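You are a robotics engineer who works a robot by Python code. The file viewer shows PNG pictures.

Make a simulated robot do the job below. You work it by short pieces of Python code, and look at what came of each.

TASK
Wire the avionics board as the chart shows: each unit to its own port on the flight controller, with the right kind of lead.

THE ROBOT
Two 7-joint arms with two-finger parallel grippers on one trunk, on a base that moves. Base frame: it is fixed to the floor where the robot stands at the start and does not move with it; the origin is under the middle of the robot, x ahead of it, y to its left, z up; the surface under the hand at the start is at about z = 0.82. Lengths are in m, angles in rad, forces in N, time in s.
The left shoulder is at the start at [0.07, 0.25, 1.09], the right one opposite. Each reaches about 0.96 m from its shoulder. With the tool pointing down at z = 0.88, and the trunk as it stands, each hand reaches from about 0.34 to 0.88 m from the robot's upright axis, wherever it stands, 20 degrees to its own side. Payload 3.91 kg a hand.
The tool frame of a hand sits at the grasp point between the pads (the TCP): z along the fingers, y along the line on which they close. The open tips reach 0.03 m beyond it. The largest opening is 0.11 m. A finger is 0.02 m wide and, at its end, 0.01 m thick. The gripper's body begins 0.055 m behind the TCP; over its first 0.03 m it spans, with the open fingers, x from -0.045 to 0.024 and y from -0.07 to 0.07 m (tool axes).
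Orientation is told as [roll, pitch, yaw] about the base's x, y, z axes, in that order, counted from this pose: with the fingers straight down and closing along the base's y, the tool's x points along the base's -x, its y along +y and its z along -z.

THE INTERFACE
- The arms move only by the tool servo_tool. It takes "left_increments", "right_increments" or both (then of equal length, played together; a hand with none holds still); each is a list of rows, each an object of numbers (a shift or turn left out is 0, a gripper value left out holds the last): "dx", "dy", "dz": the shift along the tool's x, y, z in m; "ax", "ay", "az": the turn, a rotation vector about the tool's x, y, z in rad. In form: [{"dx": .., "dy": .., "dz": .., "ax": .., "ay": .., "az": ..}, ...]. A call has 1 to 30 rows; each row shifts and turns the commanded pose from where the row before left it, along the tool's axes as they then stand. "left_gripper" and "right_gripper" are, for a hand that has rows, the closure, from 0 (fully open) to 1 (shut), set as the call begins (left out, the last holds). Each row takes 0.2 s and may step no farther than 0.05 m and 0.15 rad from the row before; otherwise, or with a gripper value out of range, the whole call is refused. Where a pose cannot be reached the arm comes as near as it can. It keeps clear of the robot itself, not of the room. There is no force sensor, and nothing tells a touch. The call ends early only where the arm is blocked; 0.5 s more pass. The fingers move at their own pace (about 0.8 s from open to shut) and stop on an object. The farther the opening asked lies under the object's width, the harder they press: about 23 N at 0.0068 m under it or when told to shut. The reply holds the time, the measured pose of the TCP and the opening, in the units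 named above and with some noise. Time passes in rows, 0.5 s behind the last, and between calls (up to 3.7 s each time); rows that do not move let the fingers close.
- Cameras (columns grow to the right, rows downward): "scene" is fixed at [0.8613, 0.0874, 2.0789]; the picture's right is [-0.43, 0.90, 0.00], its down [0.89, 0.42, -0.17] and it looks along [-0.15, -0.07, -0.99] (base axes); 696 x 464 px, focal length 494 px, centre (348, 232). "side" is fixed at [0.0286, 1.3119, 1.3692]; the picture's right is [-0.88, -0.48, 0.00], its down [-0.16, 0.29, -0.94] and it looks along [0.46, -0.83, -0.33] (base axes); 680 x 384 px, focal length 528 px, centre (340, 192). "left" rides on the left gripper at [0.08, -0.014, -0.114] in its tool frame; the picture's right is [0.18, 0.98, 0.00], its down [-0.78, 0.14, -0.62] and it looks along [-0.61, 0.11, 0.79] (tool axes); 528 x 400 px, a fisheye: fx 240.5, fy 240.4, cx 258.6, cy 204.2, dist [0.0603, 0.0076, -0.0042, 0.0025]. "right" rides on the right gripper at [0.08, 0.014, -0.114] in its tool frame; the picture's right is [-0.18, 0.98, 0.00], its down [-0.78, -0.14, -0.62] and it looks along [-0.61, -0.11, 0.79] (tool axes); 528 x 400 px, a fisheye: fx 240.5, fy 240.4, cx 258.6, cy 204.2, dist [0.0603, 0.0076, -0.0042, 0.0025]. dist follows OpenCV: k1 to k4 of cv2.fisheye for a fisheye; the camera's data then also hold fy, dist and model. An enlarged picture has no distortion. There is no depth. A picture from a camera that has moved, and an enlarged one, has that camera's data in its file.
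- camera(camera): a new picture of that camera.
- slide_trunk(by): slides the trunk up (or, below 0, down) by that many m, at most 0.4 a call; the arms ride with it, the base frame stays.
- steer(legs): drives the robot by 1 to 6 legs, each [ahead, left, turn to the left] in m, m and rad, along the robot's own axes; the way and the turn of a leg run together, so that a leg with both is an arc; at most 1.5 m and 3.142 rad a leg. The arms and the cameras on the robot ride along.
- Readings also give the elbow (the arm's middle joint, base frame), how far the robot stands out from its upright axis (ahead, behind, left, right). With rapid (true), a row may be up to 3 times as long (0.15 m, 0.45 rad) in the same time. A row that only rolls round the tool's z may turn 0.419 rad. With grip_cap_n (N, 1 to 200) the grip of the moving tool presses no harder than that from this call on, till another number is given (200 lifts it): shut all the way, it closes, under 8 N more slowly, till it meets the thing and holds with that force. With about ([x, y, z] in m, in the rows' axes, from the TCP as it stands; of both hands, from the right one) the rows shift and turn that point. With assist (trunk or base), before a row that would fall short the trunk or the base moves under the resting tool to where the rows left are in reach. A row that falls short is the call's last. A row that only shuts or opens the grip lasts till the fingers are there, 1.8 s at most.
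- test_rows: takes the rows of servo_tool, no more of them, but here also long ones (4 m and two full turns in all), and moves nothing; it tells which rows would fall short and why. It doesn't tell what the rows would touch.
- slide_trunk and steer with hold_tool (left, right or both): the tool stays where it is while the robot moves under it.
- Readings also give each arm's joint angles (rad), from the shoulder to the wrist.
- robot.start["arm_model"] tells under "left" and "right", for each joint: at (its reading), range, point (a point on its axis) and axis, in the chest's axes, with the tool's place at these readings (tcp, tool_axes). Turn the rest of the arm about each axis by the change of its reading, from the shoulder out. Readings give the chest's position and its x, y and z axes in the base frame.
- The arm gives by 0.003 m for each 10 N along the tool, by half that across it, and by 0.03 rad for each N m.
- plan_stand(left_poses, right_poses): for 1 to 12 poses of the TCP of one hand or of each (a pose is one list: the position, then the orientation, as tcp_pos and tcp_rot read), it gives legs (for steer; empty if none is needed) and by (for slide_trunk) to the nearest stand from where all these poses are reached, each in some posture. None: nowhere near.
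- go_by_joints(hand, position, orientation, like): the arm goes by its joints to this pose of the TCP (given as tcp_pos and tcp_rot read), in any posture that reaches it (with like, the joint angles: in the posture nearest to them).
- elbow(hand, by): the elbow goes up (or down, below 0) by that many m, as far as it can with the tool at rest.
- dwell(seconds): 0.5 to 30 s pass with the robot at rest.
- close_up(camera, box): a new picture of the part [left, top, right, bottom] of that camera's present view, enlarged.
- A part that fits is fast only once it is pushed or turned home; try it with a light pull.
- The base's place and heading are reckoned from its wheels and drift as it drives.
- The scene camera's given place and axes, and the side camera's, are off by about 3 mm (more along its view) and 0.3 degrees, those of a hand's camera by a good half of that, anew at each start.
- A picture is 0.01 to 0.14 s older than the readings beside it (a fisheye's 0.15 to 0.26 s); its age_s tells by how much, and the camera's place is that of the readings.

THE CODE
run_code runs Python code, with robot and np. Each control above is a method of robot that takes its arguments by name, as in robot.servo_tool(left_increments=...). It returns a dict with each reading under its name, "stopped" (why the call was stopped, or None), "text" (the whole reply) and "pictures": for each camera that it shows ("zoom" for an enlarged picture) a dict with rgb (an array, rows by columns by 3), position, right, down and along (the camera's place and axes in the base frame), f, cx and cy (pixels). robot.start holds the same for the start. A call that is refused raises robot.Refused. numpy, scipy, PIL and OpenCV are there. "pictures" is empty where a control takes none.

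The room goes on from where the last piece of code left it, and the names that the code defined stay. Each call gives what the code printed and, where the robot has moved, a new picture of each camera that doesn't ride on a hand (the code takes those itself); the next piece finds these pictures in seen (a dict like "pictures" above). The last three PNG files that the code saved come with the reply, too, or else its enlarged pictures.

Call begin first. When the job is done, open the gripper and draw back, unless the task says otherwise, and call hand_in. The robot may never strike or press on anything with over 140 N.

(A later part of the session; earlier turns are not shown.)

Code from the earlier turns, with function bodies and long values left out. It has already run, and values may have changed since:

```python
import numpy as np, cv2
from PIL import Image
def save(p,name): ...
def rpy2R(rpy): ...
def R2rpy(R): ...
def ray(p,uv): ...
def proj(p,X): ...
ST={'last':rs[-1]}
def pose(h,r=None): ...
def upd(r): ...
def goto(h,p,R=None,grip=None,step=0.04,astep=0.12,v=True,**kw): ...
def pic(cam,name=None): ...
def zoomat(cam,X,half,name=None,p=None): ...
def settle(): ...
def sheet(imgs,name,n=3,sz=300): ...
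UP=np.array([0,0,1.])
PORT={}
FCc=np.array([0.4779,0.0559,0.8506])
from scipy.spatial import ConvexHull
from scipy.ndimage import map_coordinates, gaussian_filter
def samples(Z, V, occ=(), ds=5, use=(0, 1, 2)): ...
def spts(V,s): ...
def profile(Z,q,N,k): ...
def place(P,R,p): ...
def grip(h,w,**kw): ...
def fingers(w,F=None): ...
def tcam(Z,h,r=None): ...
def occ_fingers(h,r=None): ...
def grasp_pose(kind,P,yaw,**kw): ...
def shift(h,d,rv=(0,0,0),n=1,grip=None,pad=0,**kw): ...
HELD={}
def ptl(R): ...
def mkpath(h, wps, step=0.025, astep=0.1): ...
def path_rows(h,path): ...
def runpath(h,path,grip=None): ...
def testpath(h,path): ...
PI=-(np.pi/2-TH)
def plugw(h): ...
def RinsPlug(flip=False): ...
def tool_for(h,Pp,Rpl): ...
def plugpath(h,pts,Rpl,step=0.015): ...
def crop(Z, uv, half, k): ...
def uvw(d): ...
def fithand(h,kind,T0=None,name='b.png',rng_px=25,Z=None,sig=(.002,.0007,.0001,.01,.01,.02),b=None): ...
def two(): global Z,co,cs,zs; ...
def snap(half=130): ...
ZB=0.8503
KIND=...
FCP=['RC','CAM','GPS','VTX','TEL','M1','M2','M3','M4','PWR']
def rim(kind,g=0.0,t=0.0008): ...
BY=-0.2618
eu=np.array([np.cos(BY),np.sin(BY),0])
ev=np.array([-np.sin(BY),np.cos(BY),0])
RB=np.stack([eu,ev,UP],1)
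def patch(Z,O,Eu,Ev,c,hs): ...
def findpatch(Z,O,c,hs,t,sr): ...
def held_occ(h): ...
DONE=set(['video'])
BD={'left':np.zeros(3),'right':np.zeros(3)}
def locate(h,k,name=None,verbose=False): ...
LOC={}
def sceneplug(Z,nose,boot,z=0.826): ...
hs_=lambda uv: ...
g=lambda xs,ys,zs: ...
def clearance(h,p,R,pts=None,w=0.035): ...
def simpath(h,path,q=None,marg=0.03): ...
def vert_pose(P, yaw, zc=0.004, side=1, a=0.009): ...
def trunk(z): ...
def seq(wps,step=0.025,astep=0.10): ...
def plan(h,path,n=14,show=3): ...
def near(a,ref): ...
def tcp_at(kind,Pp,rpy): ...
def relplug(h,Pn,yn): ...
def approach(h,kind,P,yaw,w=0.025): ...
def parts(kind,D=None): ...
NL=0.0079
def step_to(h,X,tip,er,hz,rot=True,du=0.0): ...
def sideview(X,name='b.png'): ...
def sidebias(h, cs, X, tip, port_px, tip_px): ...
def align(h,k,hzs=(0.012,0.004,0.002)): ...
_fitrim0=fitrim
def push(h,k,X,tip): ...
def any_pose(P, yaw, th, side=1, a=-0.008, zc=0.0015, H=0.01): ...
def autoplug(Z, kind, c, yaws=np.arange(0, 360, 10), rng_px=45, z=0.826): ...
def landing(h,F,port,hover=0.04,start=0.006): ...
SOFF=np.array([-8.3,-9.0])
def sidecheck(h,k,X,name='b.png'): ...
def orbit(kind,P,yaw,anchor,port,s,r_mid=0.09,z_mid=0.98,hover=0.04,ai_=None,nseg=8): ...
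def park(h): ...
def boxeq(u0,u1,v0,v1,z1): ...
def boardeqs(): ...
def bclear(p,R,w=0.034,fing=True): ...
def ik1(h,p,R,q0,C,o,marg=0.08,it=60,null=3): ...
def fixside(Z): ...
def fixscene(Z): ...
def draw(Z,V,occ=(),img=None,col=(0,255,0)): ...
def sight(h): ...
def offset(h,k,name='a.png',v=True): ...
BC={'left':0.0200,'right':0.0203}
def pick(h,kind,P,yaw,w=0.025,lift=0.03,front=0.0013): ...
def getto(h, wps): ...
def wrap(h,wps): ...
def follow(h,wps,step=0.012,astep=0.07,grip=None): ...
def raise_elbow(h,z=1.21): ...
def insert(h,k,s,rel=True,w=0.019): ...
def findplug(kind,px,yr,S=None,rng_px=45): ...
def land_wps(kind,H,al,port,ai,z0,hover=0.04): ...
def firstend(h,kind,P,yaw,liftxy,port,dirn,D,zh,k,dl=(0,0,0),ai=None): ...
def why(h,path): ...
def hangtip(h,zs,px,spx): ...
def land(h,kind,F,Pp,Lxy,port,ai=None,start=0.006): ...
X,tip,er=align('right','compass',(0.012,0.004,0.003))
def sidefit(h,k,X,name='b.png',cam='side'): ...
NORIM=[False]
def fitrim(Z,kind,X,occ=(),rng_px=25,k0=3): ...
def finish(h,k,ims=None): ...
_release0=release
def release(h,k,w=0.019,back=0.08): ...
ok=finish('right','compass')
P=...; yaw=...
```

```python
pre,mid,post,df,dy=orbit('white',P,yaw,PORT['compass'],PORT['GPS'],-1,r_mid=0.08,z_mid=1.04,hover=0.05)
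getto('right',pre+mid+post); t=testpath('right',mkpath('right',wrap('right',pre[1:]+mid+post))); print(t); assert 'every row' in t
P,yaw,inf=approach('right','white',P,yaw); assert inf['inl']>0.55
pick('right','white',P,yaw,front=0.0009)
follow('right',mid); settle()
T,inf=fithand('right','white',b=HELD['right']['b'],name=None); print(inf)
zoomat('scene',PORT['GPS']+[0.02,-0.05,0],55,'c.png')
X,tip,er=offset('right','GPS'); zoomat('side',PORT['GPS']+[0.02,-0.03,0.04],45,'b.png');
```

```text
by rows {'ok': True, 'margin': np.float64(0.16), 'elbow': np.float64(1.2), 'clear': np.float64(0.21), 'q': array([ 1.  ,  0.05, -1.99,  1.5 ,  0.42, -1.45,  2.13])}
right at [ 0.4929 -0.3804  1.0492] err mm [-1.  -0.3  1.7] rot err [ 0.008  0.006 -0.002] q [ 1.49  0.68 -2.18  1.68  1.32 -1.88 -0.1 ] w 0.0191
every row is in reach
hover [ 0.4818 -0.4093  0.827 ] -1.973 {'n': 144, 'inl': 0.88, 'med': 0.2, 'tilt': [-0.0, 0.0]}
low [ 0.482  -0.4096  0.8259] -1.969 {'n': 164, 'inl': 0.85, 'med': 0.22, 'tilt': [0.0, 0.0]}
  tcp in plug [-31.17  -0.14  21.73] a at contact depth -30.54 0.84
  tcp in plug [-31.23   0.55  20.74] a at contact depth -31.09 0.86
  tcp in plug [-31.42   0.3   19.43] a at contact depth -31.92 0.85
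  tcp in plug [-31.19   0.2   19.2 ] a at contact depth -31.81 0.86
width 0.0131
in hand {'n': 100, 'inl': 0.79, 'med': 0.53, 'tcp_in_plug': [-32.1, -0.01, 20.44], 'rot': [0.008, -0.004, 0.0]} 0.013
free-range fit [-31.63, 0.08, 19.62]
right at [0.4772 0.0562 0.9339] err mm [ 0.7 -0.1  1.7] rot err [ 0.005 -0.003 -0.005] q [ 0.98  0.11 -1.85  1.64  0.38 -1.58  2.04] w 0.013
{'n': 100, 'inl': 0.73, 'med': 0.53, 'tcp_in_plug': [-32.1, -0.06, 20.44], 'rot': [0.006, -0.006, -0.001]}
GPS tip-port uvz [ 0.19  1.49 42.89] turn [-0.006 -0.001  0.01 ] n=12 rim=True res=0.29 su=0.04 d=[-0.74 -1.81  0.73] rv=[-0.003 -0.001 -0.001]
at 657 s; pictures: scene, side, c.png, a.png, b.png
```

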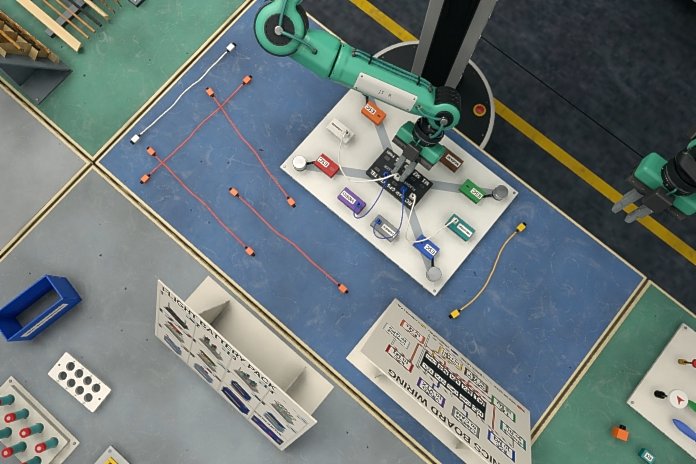

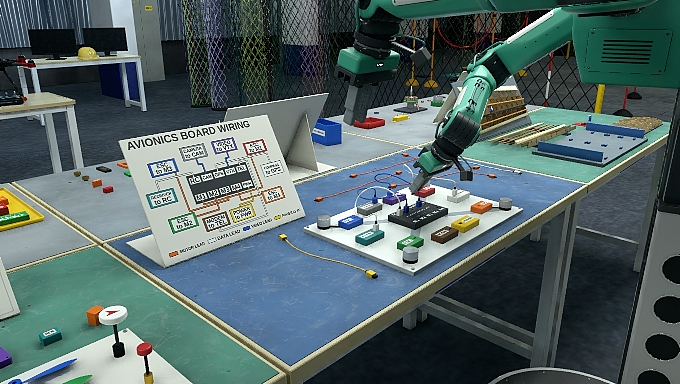

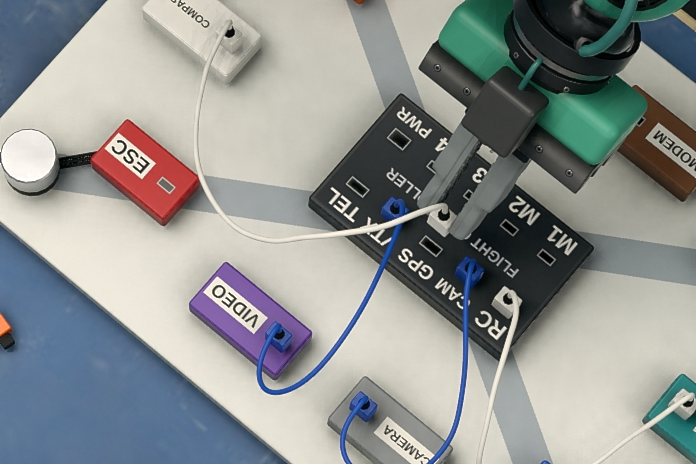

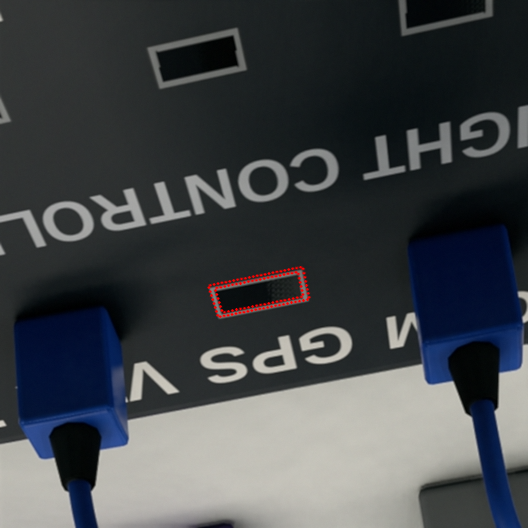

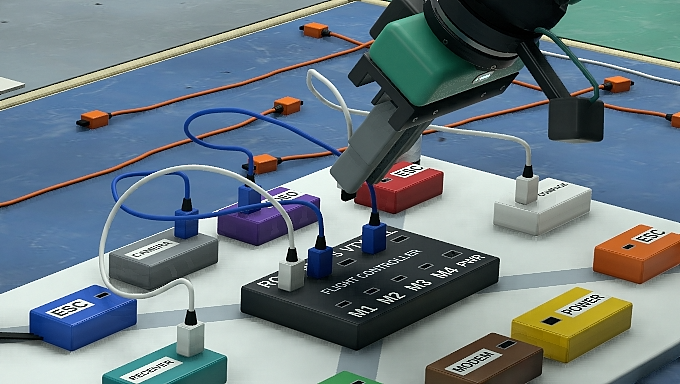

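```python
def held_occ(h):
    occ=occ_fingers(h)
    if HELD.get(h):
        Pp,Rpl=plugw(h); occ=occ+[ConvexHull(v).equations for v in place(parts(HELD[h]['kind']),Rpl,Pp)]
    for k in DONE:
        if k in FCP: occ.append(ConvexHull(place(parts(KIND[k]),RinsPlug(),PORT[k]+BD[h])[0]).equations)
    return occ
HELD['right']['s']=-0.0003
X,tip,er=align('right','GPS',(0.022,0.010,0.004,0.003))
s_=sidefit('right','GPS',X)
```

```text
GPS tip-port uvz [-0.06  1.51 43.05] turn [-0.006 -0.001  0.009] n=12 rim=True res=0.28 su=0.04 d=[-0.75 -1.81  0.73] rv=[-0.003 -0.001 -0.001]
GPS tip-port uvz [-0.34  0.21 21.01] turn [ 0.001 -0.001  0.001] n=11 rim=True res=0.35 su=0.04 d=[-0.96 -1.14  1.71] rv=[-0.  0. -0.]
GPS tip-port uvz [ 1.39 -0.4  11.8 ] turn [0.001 0.001 0.002] n=11 rim=True res=0.37 su=0.04 d=[-1.41 -0.05 -0.44] rv=[ 0.    -0.001 -0.001]
GPS tip-port uvz [-0.01 -0.05  3.2 ] turn [ 0.001 -0.001  0.001] n=10 rim=True res=0.40 su=0.04 d=[-2.56 -0.81  0.31] rv=[0. 0. 0.]
GPS tip-port uvz [-0.62  0.1   3.55] turn [ 0.001 -0.001  0.001] n=10 rim=True res=0.38 su=0.04 d=[-1.95 -0.96  0.06] rv=[-0.001 -0.    -0.   ]
GPS tip-port uvz [ 0.15 -0.38  1.44] turn [ 0.001 -0.001  0.002] n=10 rim=True res=0.38 su=0.03 d=[-0.9  -0.72  0.68] rv=[-0. -0.  0.]
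side: along sight -0.3 mm -> tip-port [ 0.15 -0.38  1.44] rim shift 22 -3 px per mm [-11.3   3.7]
at 662 s; pictures: scene, side, a.png, b.png
```

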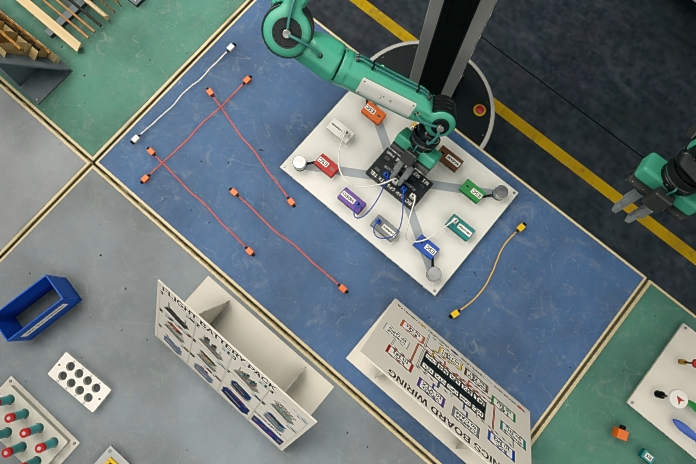

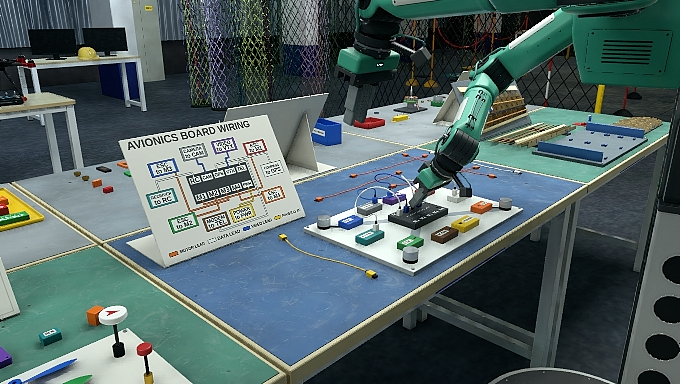

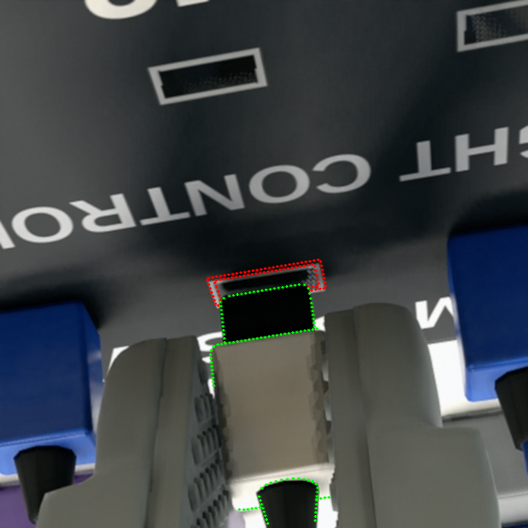

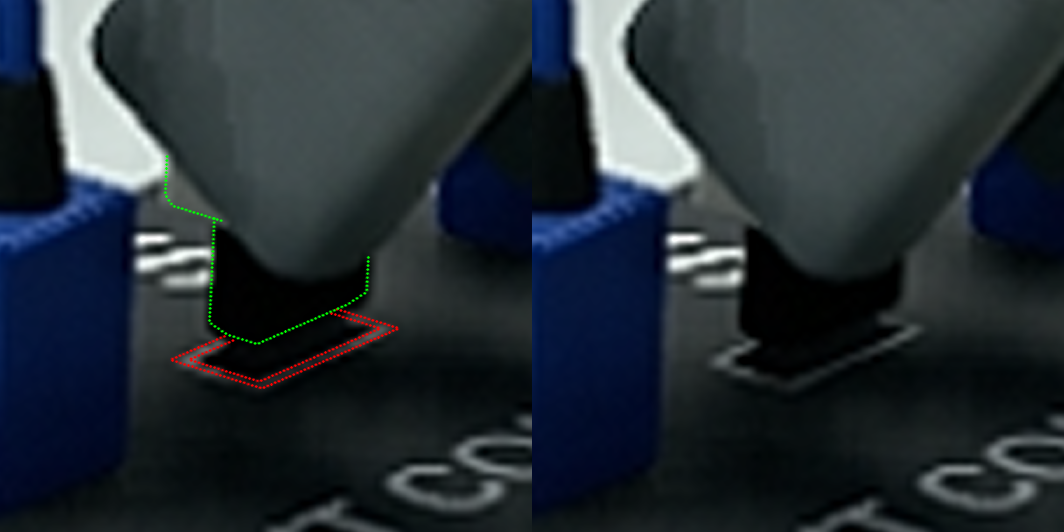

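```python
BC['right']=0.0200
if insert('right','GPS',-0.0003,w=0.018):
    goto('right',[0.40,-0.18,1.15],rpy2R([0,-0.2,BY])); settle()
    zoomat('side',PORT['GPS']+[0.02,0.0,0.04],55,'c.png')
```

```text
GPS tip-port uvz [ 0.19 -0.38  1.44] turn [ 0.001 -0.001  0.002] n=10 rim=True res=0.39 su=0.04 d=[-0.94 -0.72  0.68] rv=[0. 0. 0.]
GPS tip-port uvz [ 0.16  0.   -1.62] turn [0.001 0.002 0.001] n=10 rim=True res=0.35 su=0.03 d=[-1.95 -2.51 -0.7 ] rv=[-0.001 -0.     0.001]
GPS tip-port uvz [ 0.22  0.15 -8.06] turn [0.005 0.015 0.   ] n=8 rim=False res=0.04 su=0.04 d=[-2.28 -2.3  -0.37] rv=[-0.002 -0.002 -0.001]
GPS tip-port uvz [ 0.1   0.15 -8.  ] turn [-0.002 -0.004  0.   ] n=8 rim=False res=0.05 su=0.03 d=[-1.02 -0.74 -0.56] rv=[-0.    -0.001 -0.   ]
depth pressed -7.95, under pull -7.95 mm [-31.93, 0.02, 20.45] 0.43
holds: True
seated: gap 0.41 mm turn [0.004 0.006 0.007] {'n': 83, 'inl': 0.87, 'med': 0.44} n=9 rim=False res=0.03 su=0.04 d=[-1.93 -1.11  0.78] rv=[-0. -0. -0.]
right at [ 0.3993 -0.1759  1.1501] err mm [-0.7  4.1  0.1] rot err [0.007 0.002 0.003] w 0.0182
at 674 s; pictures: scene, side, a.png, b.png, c.png
```

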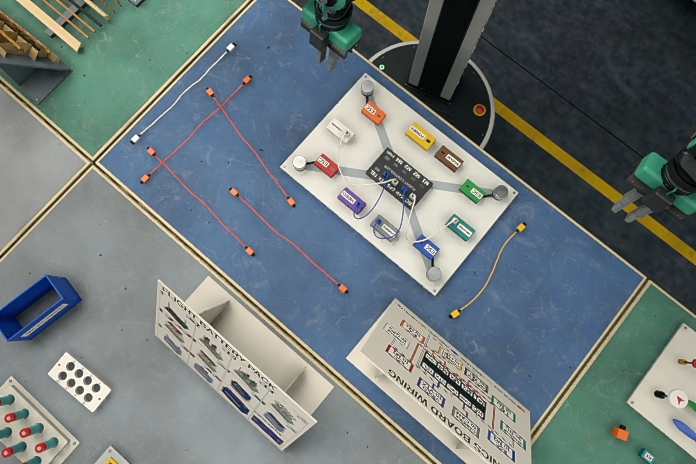

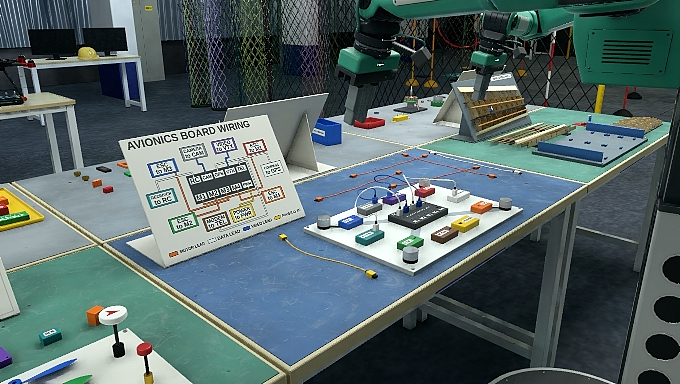

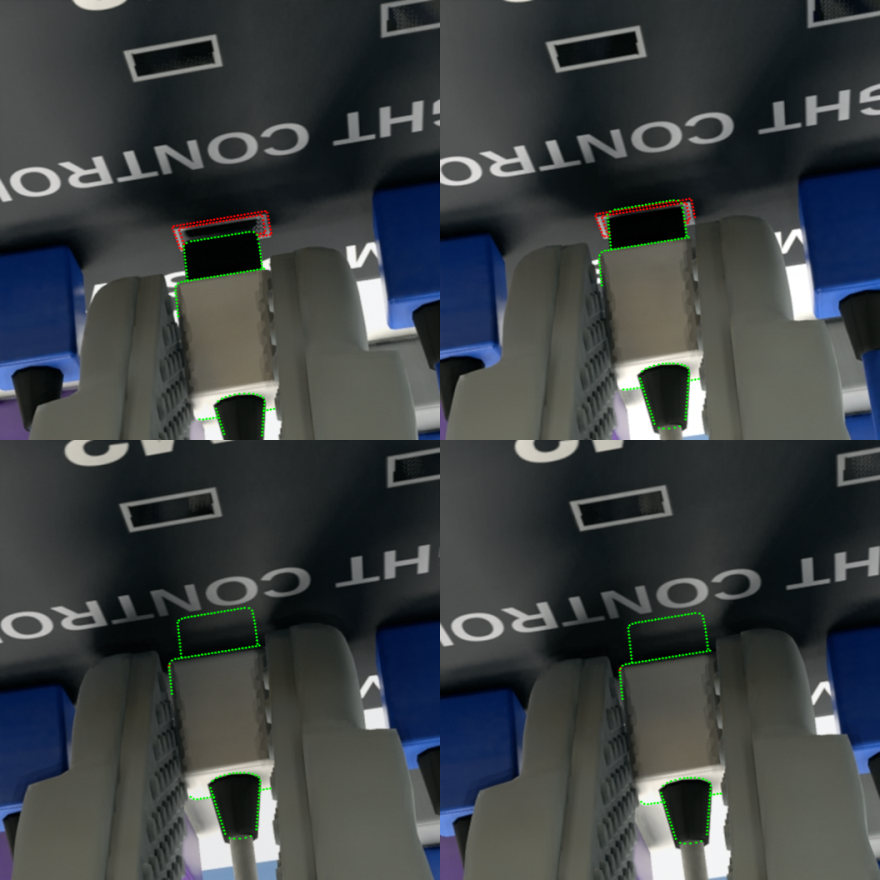

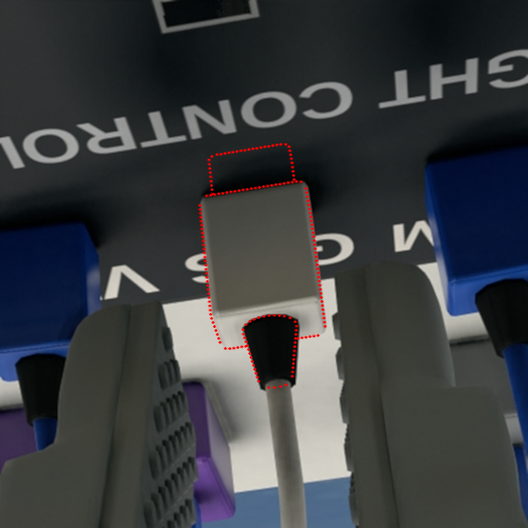

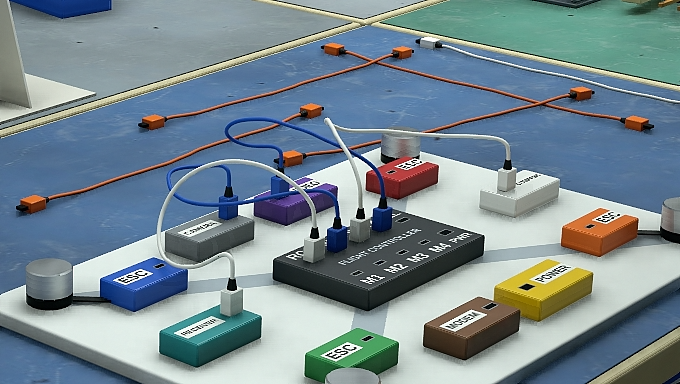

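```python
S=pic('scene'); SD=pic('side')
zc=fixscene(zoomat('scene',PORT['blueESC']+[-0.04,-0.02,0.02],38,None,S)); zs=fixside(zoomat('side',PORT['blueESC']+[-0.04,-0.02,0.04],32,None,SD))
save(zc,'a.png'); save(zs,'b.png')
```

```text
at 674 s; pictures: a.png, b.png
```

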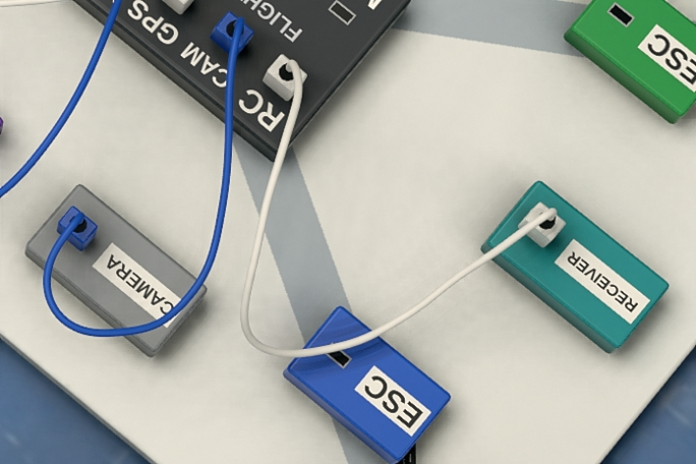

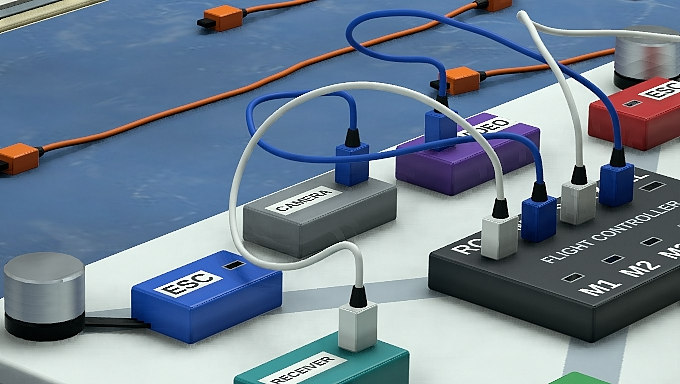

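```python
def curve3(zc,pc,zs,ps):
    ps=np.array(ps,float); dense=np.vstack([a+(b-a)*np.linspace(0,1,20)[:,None] for a,b in zip(ps[:-1],ps[1:])]); out=[]; last=0
    for uv in pc:
        zz=np.arange(0.83,1.0,0.0005); o,d=ray(zc,uv); X=o+d*((zz-o[2])/d[2])[:,None]; q=proj(zs,X)
        D=np.linalg.norm(q[:,None]-dense[None],axis=2); c=[(round(D[i].min(),1),int(D[i].argmin()),i) for i in range(1,len(zz)-1) if D[i].min()<3 and D[i].min()<=min(D[i-1].min(),D[i+1].min())]
        print(uv,[(k,uvw(X[i]-FCc).round().tolist()) for e,k,i in c][:4])
curve3(zc,[(296,100),(272,190),(250,280),(246,325),(285,353),(340,345),(400,318),(470,268),(530,225)],zs,[(501,200),(497,165),(470,125),(420,97),(365,85),(310,95),(265,125),(240,170),(232,215),(243,250),(280,267),(320,255),(350,245),(360,265),(359,290)])
S=pic('scene'); P,yaw=findplug('orange',(343,289),(55,100),S)
```

```text
(296, 100) [(48, [38.0, 69.0, 64.0])]
(272, 190) [(81, [74.0, 86.0, 72.0])]
(250, 280) [(214, [90.0, 100.0, -10.0]), (111, [104.0, 101.0, 56.0])]
(246, 325) [(192, [106.0, 110.0, -12.0]), (131, [116.0, 111.0, 38.0])]
(285, 353) [(161, [109.0, 130.0, 13.0]), (159, [109.0, 130.0, 14.0])]
(340, 345) [(172, [92.0, 145.0, 13.0]), (169, [93.0, 145.0, 15.0]), (168, [93.0, 145.0, 16.0]), (166, [93.0, 145.0, 18.0])]
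(400, 318) [(190, [67.0, 157.0, 13.0]), (134, [78.0, 156.0, 56.0])]
(470, 268) [(212, [36.0, 165.0, 24.0]), (112, [52.0, 163.0, 84.0])]
(530, 225) [(235, [10.0, 172.0, 39.0]), (97, [28.0, 170.0, 100.0])]
orange [0.7967 0.0539 0.826 ] 73
at 674 s; pictures: a.png
```

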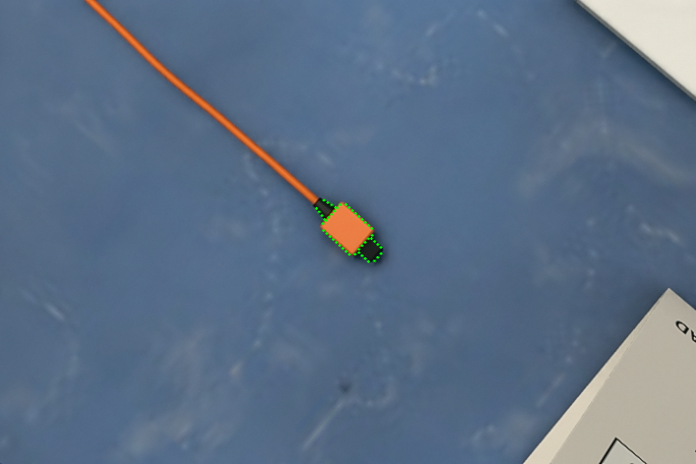

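```python
def B(u,v,z): return FCc*[1,1,0]+eu*u*1e-3+ev*v*1e-3+UP*(ZB+z*1e-3)
trunk(1.33)
av=np.array([0,-0.15,BY+0.0]); Rv=rpy2R(av); tipoff=-Rv[:,2]*0.030
wps=[(B(110,180,200)+tipoff,av),(B(112,170,40)+tipoff,av),(B(112,170,6)+tipoff,av),(B(85,135,6)+tipoff,av),(B(55,110,6)+tipoff,av)]
print([bclear(p,rpy2R(a),0.0) for p,a in wps])
getto('left',wps); grip('left',0.0)
follow('left',wps[1:],0.006); settle()
zs=fixside(zoomat('side',PORT['blueESC']+[-0.04,-0.02,0.04],32,'a.png'))
```

```text
chest [0.0026, 0.0016, 1.3322] [0.4528 0.4713 1.1988] [ 0.3987 -0.1765  1.1499]
[0.1717, 0.0217, 0.0037, 0.0037, 0.0122]
by rows {'ok': True, 'margin': np.float64(0.38), 'elbow': np.float64(1.24), 'clear': np.float64(0.121), 'q': array([ 1.31,  0.6 , -1.91,  1.71,  1.12, -1.05,  1.03])}
left at [0.6279 0.2017 1.0795] err mm [ 1.5 -0.8 -0.5] rot err [ 0.006 -0.002 -0.005] q [ 1.64  0.73 -1.81  1.73  1.48 -1.26  0.76] w 0.019
left at [0.5532 0.1475 0.8867] err mm [-2.  -1.6  0.7] rot err [-0.004 -0.005  0.003] q [ 1.32  0.61 -1.93  1.74  1.1  -1.04  1.06] w 0.0
at 691 s; pictures: scene, side, a.png
```

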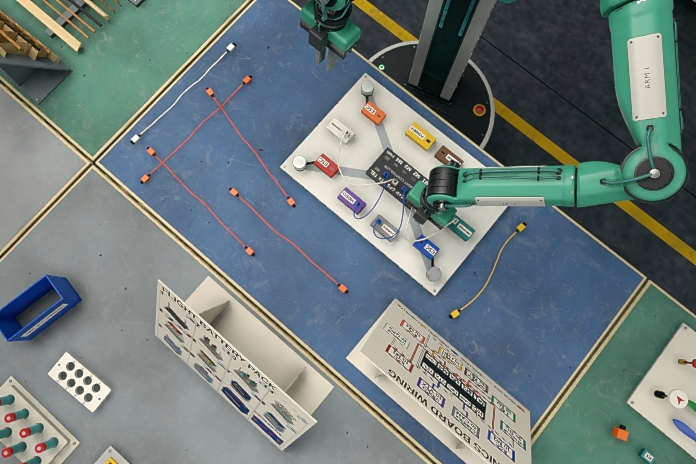

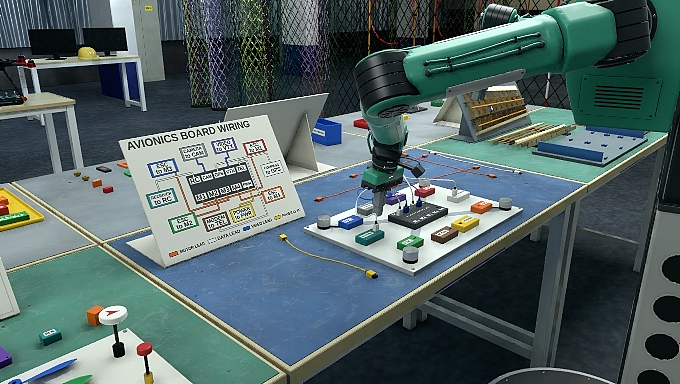

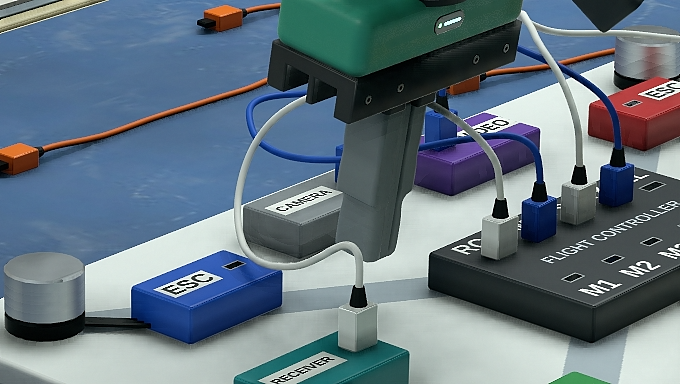

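```python
shift('left',[-0.01,0,0.15],n=12); park('left')
S=pic('scene'); SD=pic('side')
zc=fixscene(zoomat('scene',B(50,-90,20),38,None,S)); zs=fixside(zoomat('side',B(50,-90,30),32,None,SD))
save(zc,'a.png'); save(zs,'b.png')
```

```text
left at [0.4491 0.4674 1.2026] err mm [-0.9 -2.6  2.6] rot err [-0.003  0.008  0.   ] q [ 1.79  1.63 -1.61  2.15  1.58 -1.44  0.27] w 0.0
at 698 s; pictures: scene, side, a.png, b.png
```

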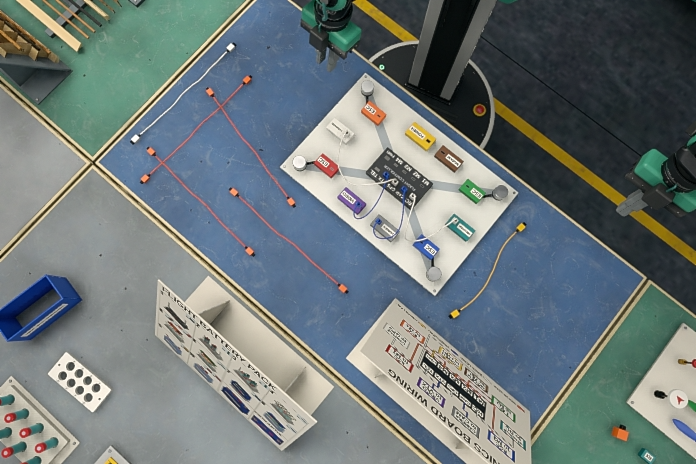

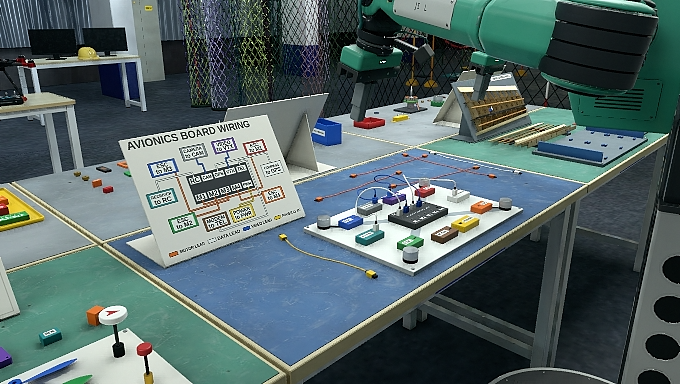

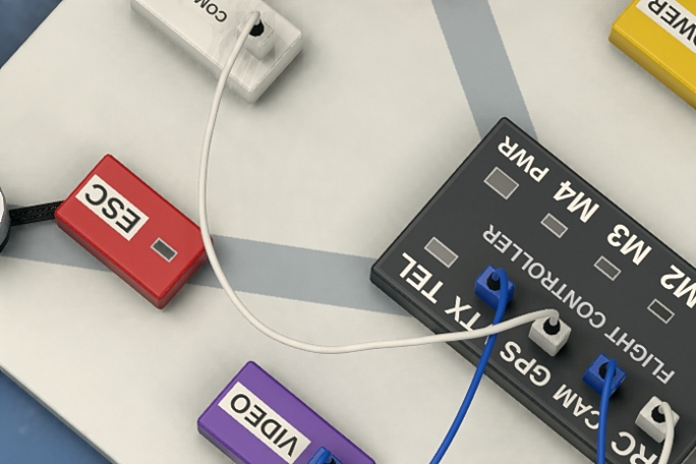

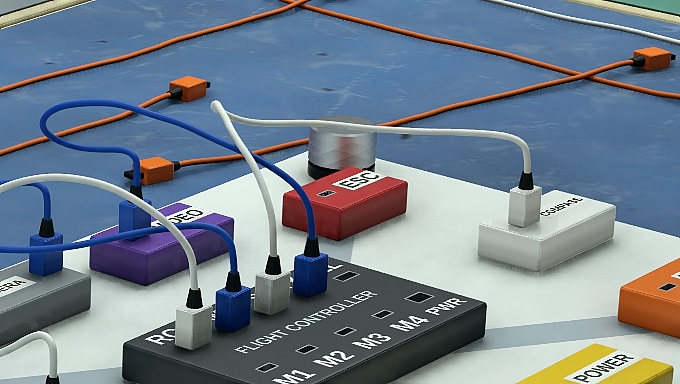

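```python
curve3(zc,[(240,45),(215,110),(203,180),(210,250),(245,315),(320,349),(400,344),(480,332),(540,316)],zs,[(527,173),(523,145),(480,133),(400,130),(320,124),(260,124),(228,116),(215,104),(232,130),(258,172),(272,215),(275,255)])
P,yaw=findplug('orange',(292,202),(40,85),S)
```

```text
(240, 45) [(35, [16.0, -172.0, 42.0])]
(215, 110) [(52, [44.0, -162.0, 41.0])]
(203, 180) [(68, [70.0, -147.0, 40.0])]
(210, 250) [(85, [91.0, -124.0, 43.0])]
(245, 315) [(211, [91.0, -106.0, -12.0]), (210, [91.0, -106.0, -11.0]), (207, [92.0, -105.0, -7.0]), (206, [92.0, -105.0, -6.0])]
(320, 349) []
(400, 344) [(139, [79.0, -35.0, 76.0])]
(480, 332) [(161, [54.0, -15.0, 72.0]), (157, [55.0, -15.0, 75.0]), (156, [55.0, -15.0, 76.0]), (121, [56.0, -14.0, 80.0])]
(540, 316) [(219, [20.0, -6.0, 24.0]), (218, [21.0, -6.0, 25.0]), (217, [21.0, -6.0, 26.0]), (216, [21.0, -6.0, 27.0])]
orange [ 0.654  -0.1644  0.826 ] 61
at 698 s; pictures: a.png
```

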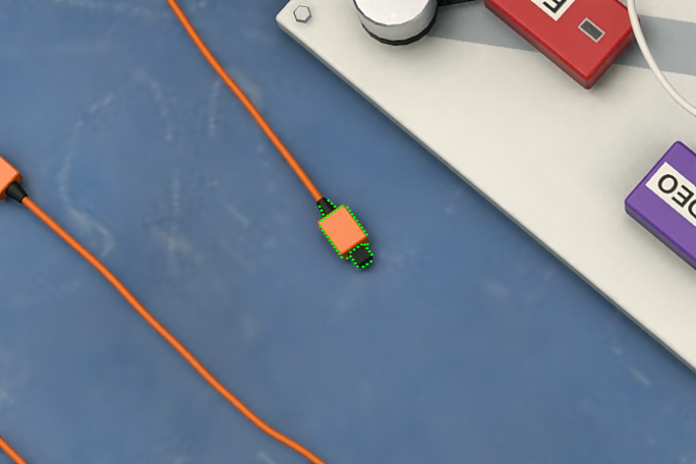

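```python
P,yaw=findplug('orange',(343,289),(55,100),S)
trunk(1.25)
pk=PORT['redESC']; pk2=pk+0.03*eu-0.012*ev
pre,mid,post,dy=firstend('right','orange',P,yaw,(0.73,-0.2),pk2,np.radians(2),0.27,1.20,0,(0,0.0,0)); print(dy); path=seq(pre+mid+post)
if not plan('right',path,show=2): why('right',path)
```

```text
orange [0.7967 0.0539 0.826 ] 73
chest [0.0036, 0.0027, 1.2531] [0.4492 0.4684 1.2025] [ 0.3986 -0.1763  1.1511]
92
start [ 1.69  0.3  -2.03  1.07 -0.61  0.69 -0.97] {'ok': True, 'margin': np.float64(0.34), 'elbow': np.float64(1.11), 'clear': np.float64(0.107), 'q': array([ 1.46,  0.51, -2.07,  2.01, -2.52,  1.36, -1.08])}
start [ 1.5   0.35 -1.62  1.07 -1.09  0.85 -0.77] {'ok': True, 'margin': np.float64(0.34), 'elbow': np.float64(1.08), 'clear': np.float64(0.107), 'q': array([ 1.46,  0.51, -2.07,  2.01, -2.52,  1.36, -1.08])}
at 700 s; pictures: scene, side, a.png
```

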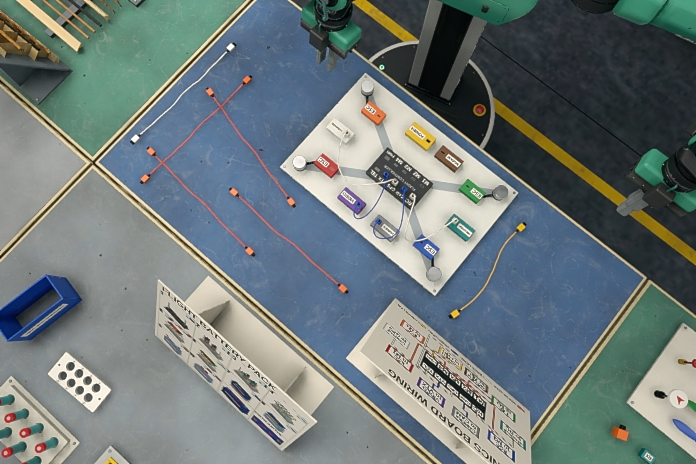

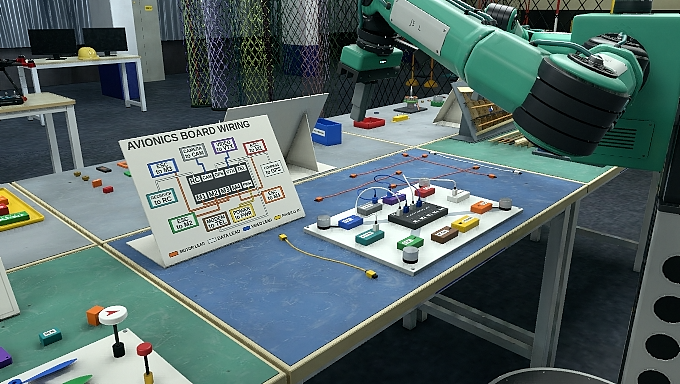

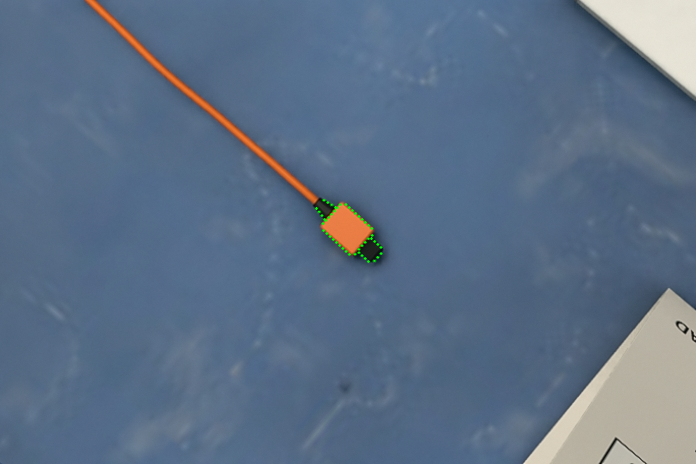

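```python
pre=[(np.array([0.72,-0.08,1.15]),pre[0][1])]+pre[1:]
goto('right',[0.52,-0.22,1.17],rpy2R([0,-0.1,BY]))
getto('right',pre+mid+post); t=testpath('right',mkpath('right',wrap('right',pre[1:]+mid+post))); print(t); assert 'every row' in t
follow('right',[(pre[1][0]+[0,0,0.08],pre[1][1])],0.025)
P,yaw,inf=approach('right','orange',P,yaw); assert inf['inl']>0.55
pick('right','orange',P,yaw,front=0.0009)
follow('right',mid); upd(robot.dwell(seconds=5))
p,R=pose('right'); zs=zoomat('side',p+[0.03,0,-0.18],70,'c.png')
```

```text
right at [ 0.5207 -0.2221  1.1692] err mm [ 0.7 -2.1 -0.8] rot err [-0.003  0.002 -0.   ] w 0.0182
by rows {'ok': True, 'margin': np.float64(0.26), 'elbow': np.float64(1.09), 'clear': np.float64(0.107), 'q': array([ 1.41,  0.53, -2.01,  2.  ,  0.6 , -1.39,  2.02])}
right at [ 0.7186 -0.0796  1.151 ] err mm [-1.4  0.4  1. ] rot err [-0.001 -0.    -0.007] q [ 1.43  0.58 -1.25  1.43  1.77 -1.1   2.64] w 0.0182
every row is in reach
right at [0.7862 0.024  0.961 ] err mm [-1.3  0.4 -1.5] rot err [0.003 0.002 0.009] q [ 1.15  0.25 -1.2   0.95  1.83 -0.83  2.18] w 0.0182
hover [0.7956 0.0518 0.8265] 1.296 {'n': 141, 'inl': 0.86, 'med': 0.29, 'tilt': [-0.0, 0.0]}
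low [0.7961 0.0519 0.8274] 1.294 {'n': 158, 'inl': 0.85, 'med': 0.31, 'tilt': [-0.0, 0.0]}
  tcp in plug [-31.45  -0.31  22.31] a at contact depth -30.40 0.84
  tcp in plug [-31.71   0.29  20.23] a at contact depth -31.67 0.84
  tcp in plug [-30.95  -0.01  20.12] a at contact depth -30.96 0.83
width 0.0129
in hand {'n': 92, 'inl': 0.95, 'med': 0.32, 'tcp_in_plug': [-31.31, 0.14, 20.15], 'rot': [0.008, 0.002, 0.01]} 0.0129
free-range fit [-31.31, 0.14, 20.16]
right at [ 0.8059 -0.1166  1.2291] err mm [-0.8 -0.7 -2.5] rot err [ 0.004  0.001 -0.   ] q [ 1.82  0.33 -1.64  1.19  1.23 -1.4   1.15] w 0.0129
at 734 s; pictures: scene, side, a.png, b.png, c.png
```

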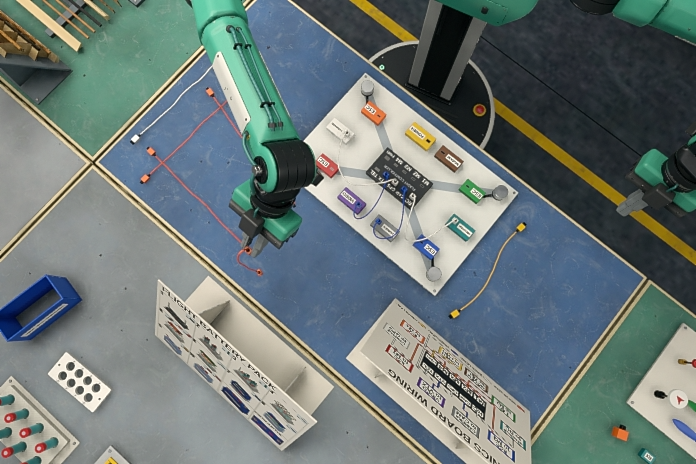

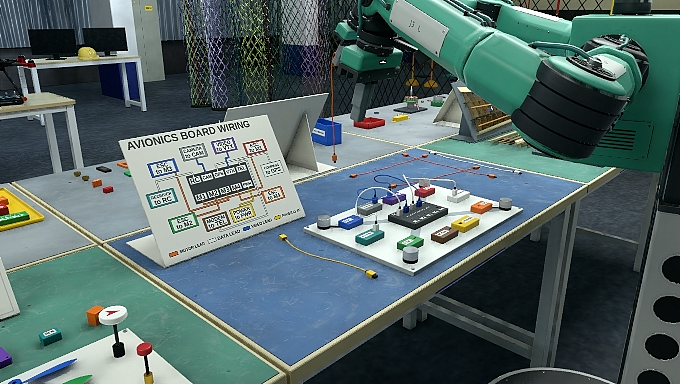

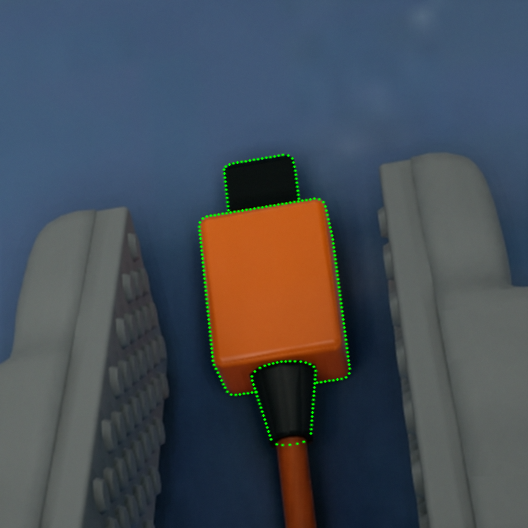

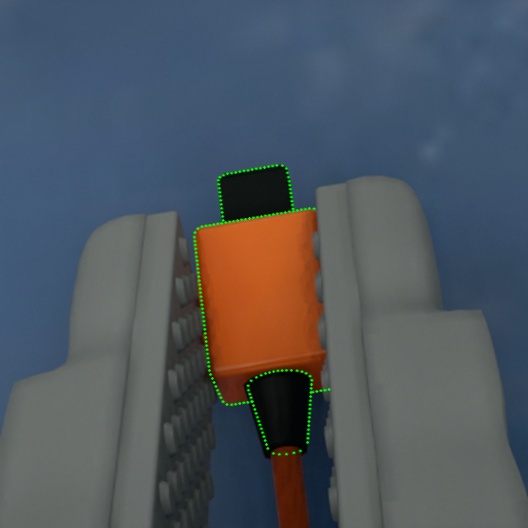

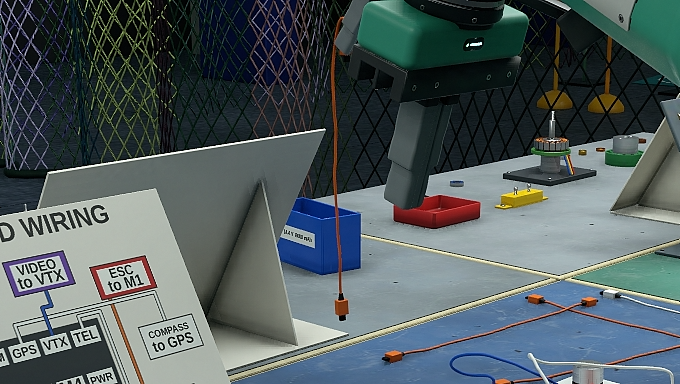

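```python
F,Pp=hangtip('right',zs,(342,320),(260,273))
land('right','orange',F,Pp,(0.875,-0.065),pk2)
ai=near([0,PI,BY],R2rpy(pose('right')[1])[2])
follow('right',[(tcp_at('orange',pk2+[0,0,0.020],ai),ai),(tcp_at('orange',pk+[0,0,0.018],ai),ai)],0.005); settle()
X,tip,er=offset('right','redESC'); zoomat('side',pk+[0,0,0.03],32,'b.png'); zoomat('scene',pk+[0.15,0.02,0],55,'c.png');
```

```text
free tip [ 0.8488 -0.1505  0.882 ] [array([-0.5,  0. ]), array([-0. , -0.3])] [ 0.0235 -0.0286 -0.3158]
right at [ 0.8319 -0.0292  1.1749] err mm [1.1 1.8 0.4] rot err [-0.    -0.     0.002] q [ 1.73  0.1  -1.66  0.96  1.18 -1.34  1.18] w 0.0129
right at [ 0.5368 -0.124   0.9219] err mm [-0.1  1.3  0.2] rot err [ 0.004  0.001 -0.002] q [ 1.45  0.56 -1.96  2.07  0.66 -1.44  2.  ] w 0.0129
{'n': 93, 'inl': 0.76, 'med': 0.41, 'tcp_in_plug': [-31.35, 0.12, 20.15], 'rot': [0.004, 0.001, 0.011]}
right at [ 0.512  -0.1079  0.8979] err mm [ 1.  -1.9 -1.8] rot err [ 0.003 -0.001 -0.002] q [ 1.41  0.5  -1.99  2.08  0.62 -1.48  2.07] w 0.0129
redESC tip-port uvz [2.3  0.58 7.41] turn [ 0.006  0.001 -0.003] n=2 rim=True res=0.02 su=0.51 d=[-2.04 -1.91  0.88] rv=[ 0.002 -0.001 -0.01 ]
at 762 s; pictures: scene, side, a.png, b.png, c.png
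```

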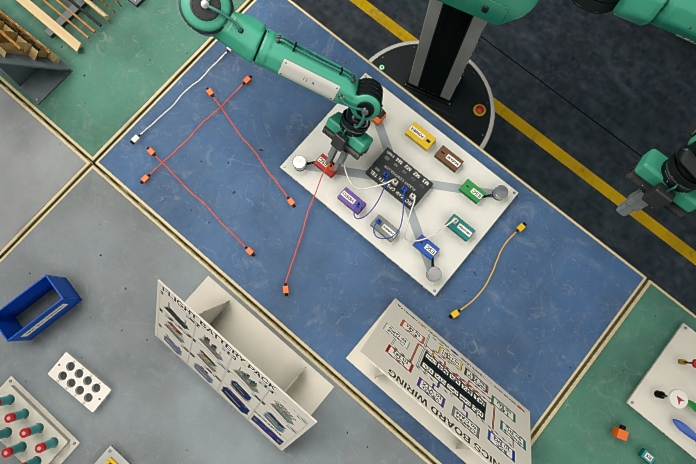

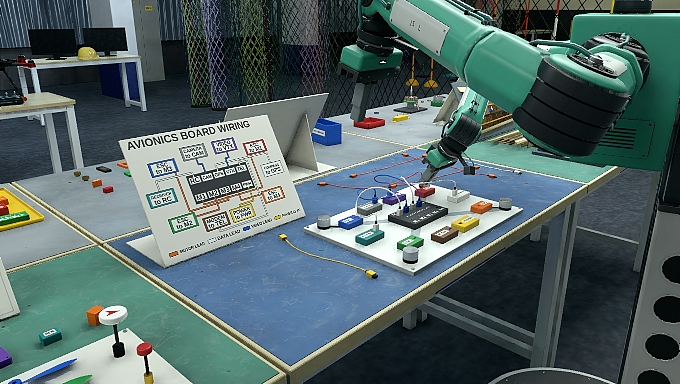

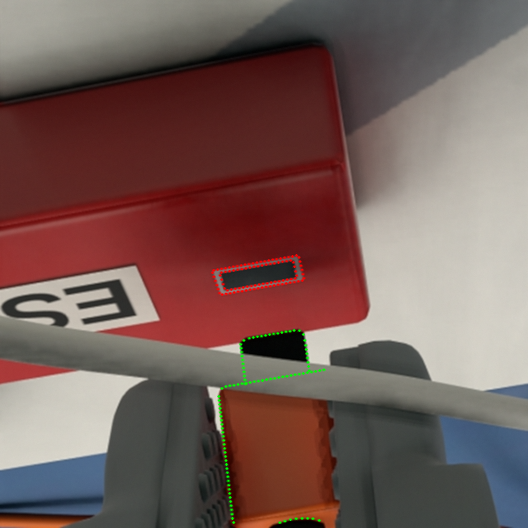

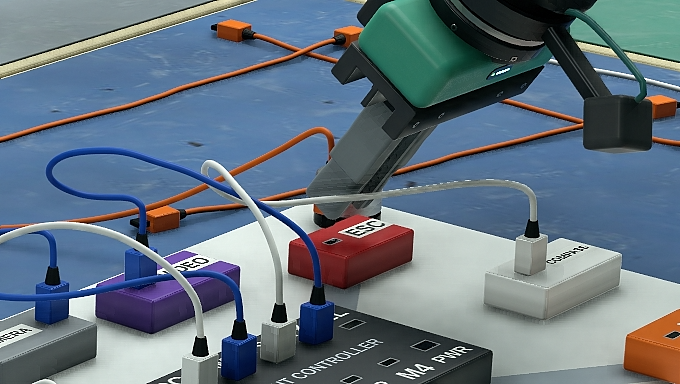

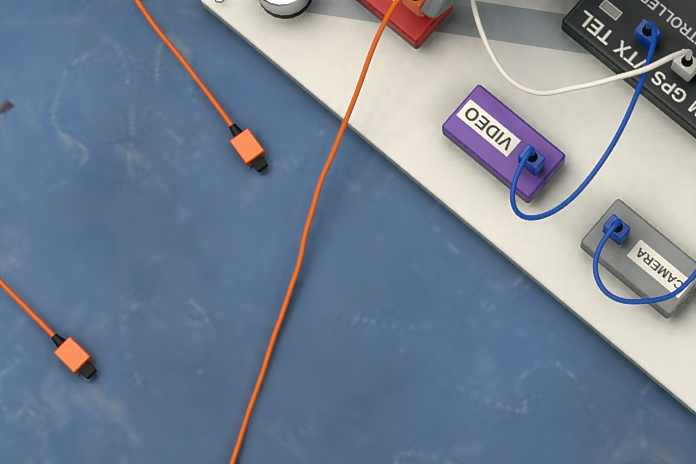

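```python
def align2(h,k,hzs=(0.004,0.002,0.002,0.002)):
    for i,hz in enumerate(hzs+(None,)):
        HELD[h]['s']=0.0; X,tip,er=offset(h,k); assert LOC['n']>=1
        s=sidefit(h,k,X); HELD[h]['s']=s; tip=tip+sight(h)*s; d=tip-X
        if hz is None or (d[2]<0.003 and abs(d@eu)<0.0005 and abs(d@ev)<0.0005): break
        step_to(h,X,tip,er*[1,1,0.5],hz,rot=(i==0))
    return X,tip,er
step_to('right',X,tip,er*[1,1,0],0.0045)
X,tip,er=offset('right','redESC'); s_=sidefit('right','redESC',X)
```

```text
redESC tip-port uvz [ 0.23 -0.25  5.61] turn [0.006 0.001 0.002] n=2 rim=True res=0.01 su=0.51 d=[-1.41  0.08 -1.52] rv=[ 0.001 -0.    -0.005]
side: along sight 0.7 mm -> tip-port [ 0.83 -0.3   5.27] rim shift 25 -34 px per mm [-10.4   3.8]
at 763 s; pictures: scene, side, a.png, b.png
```

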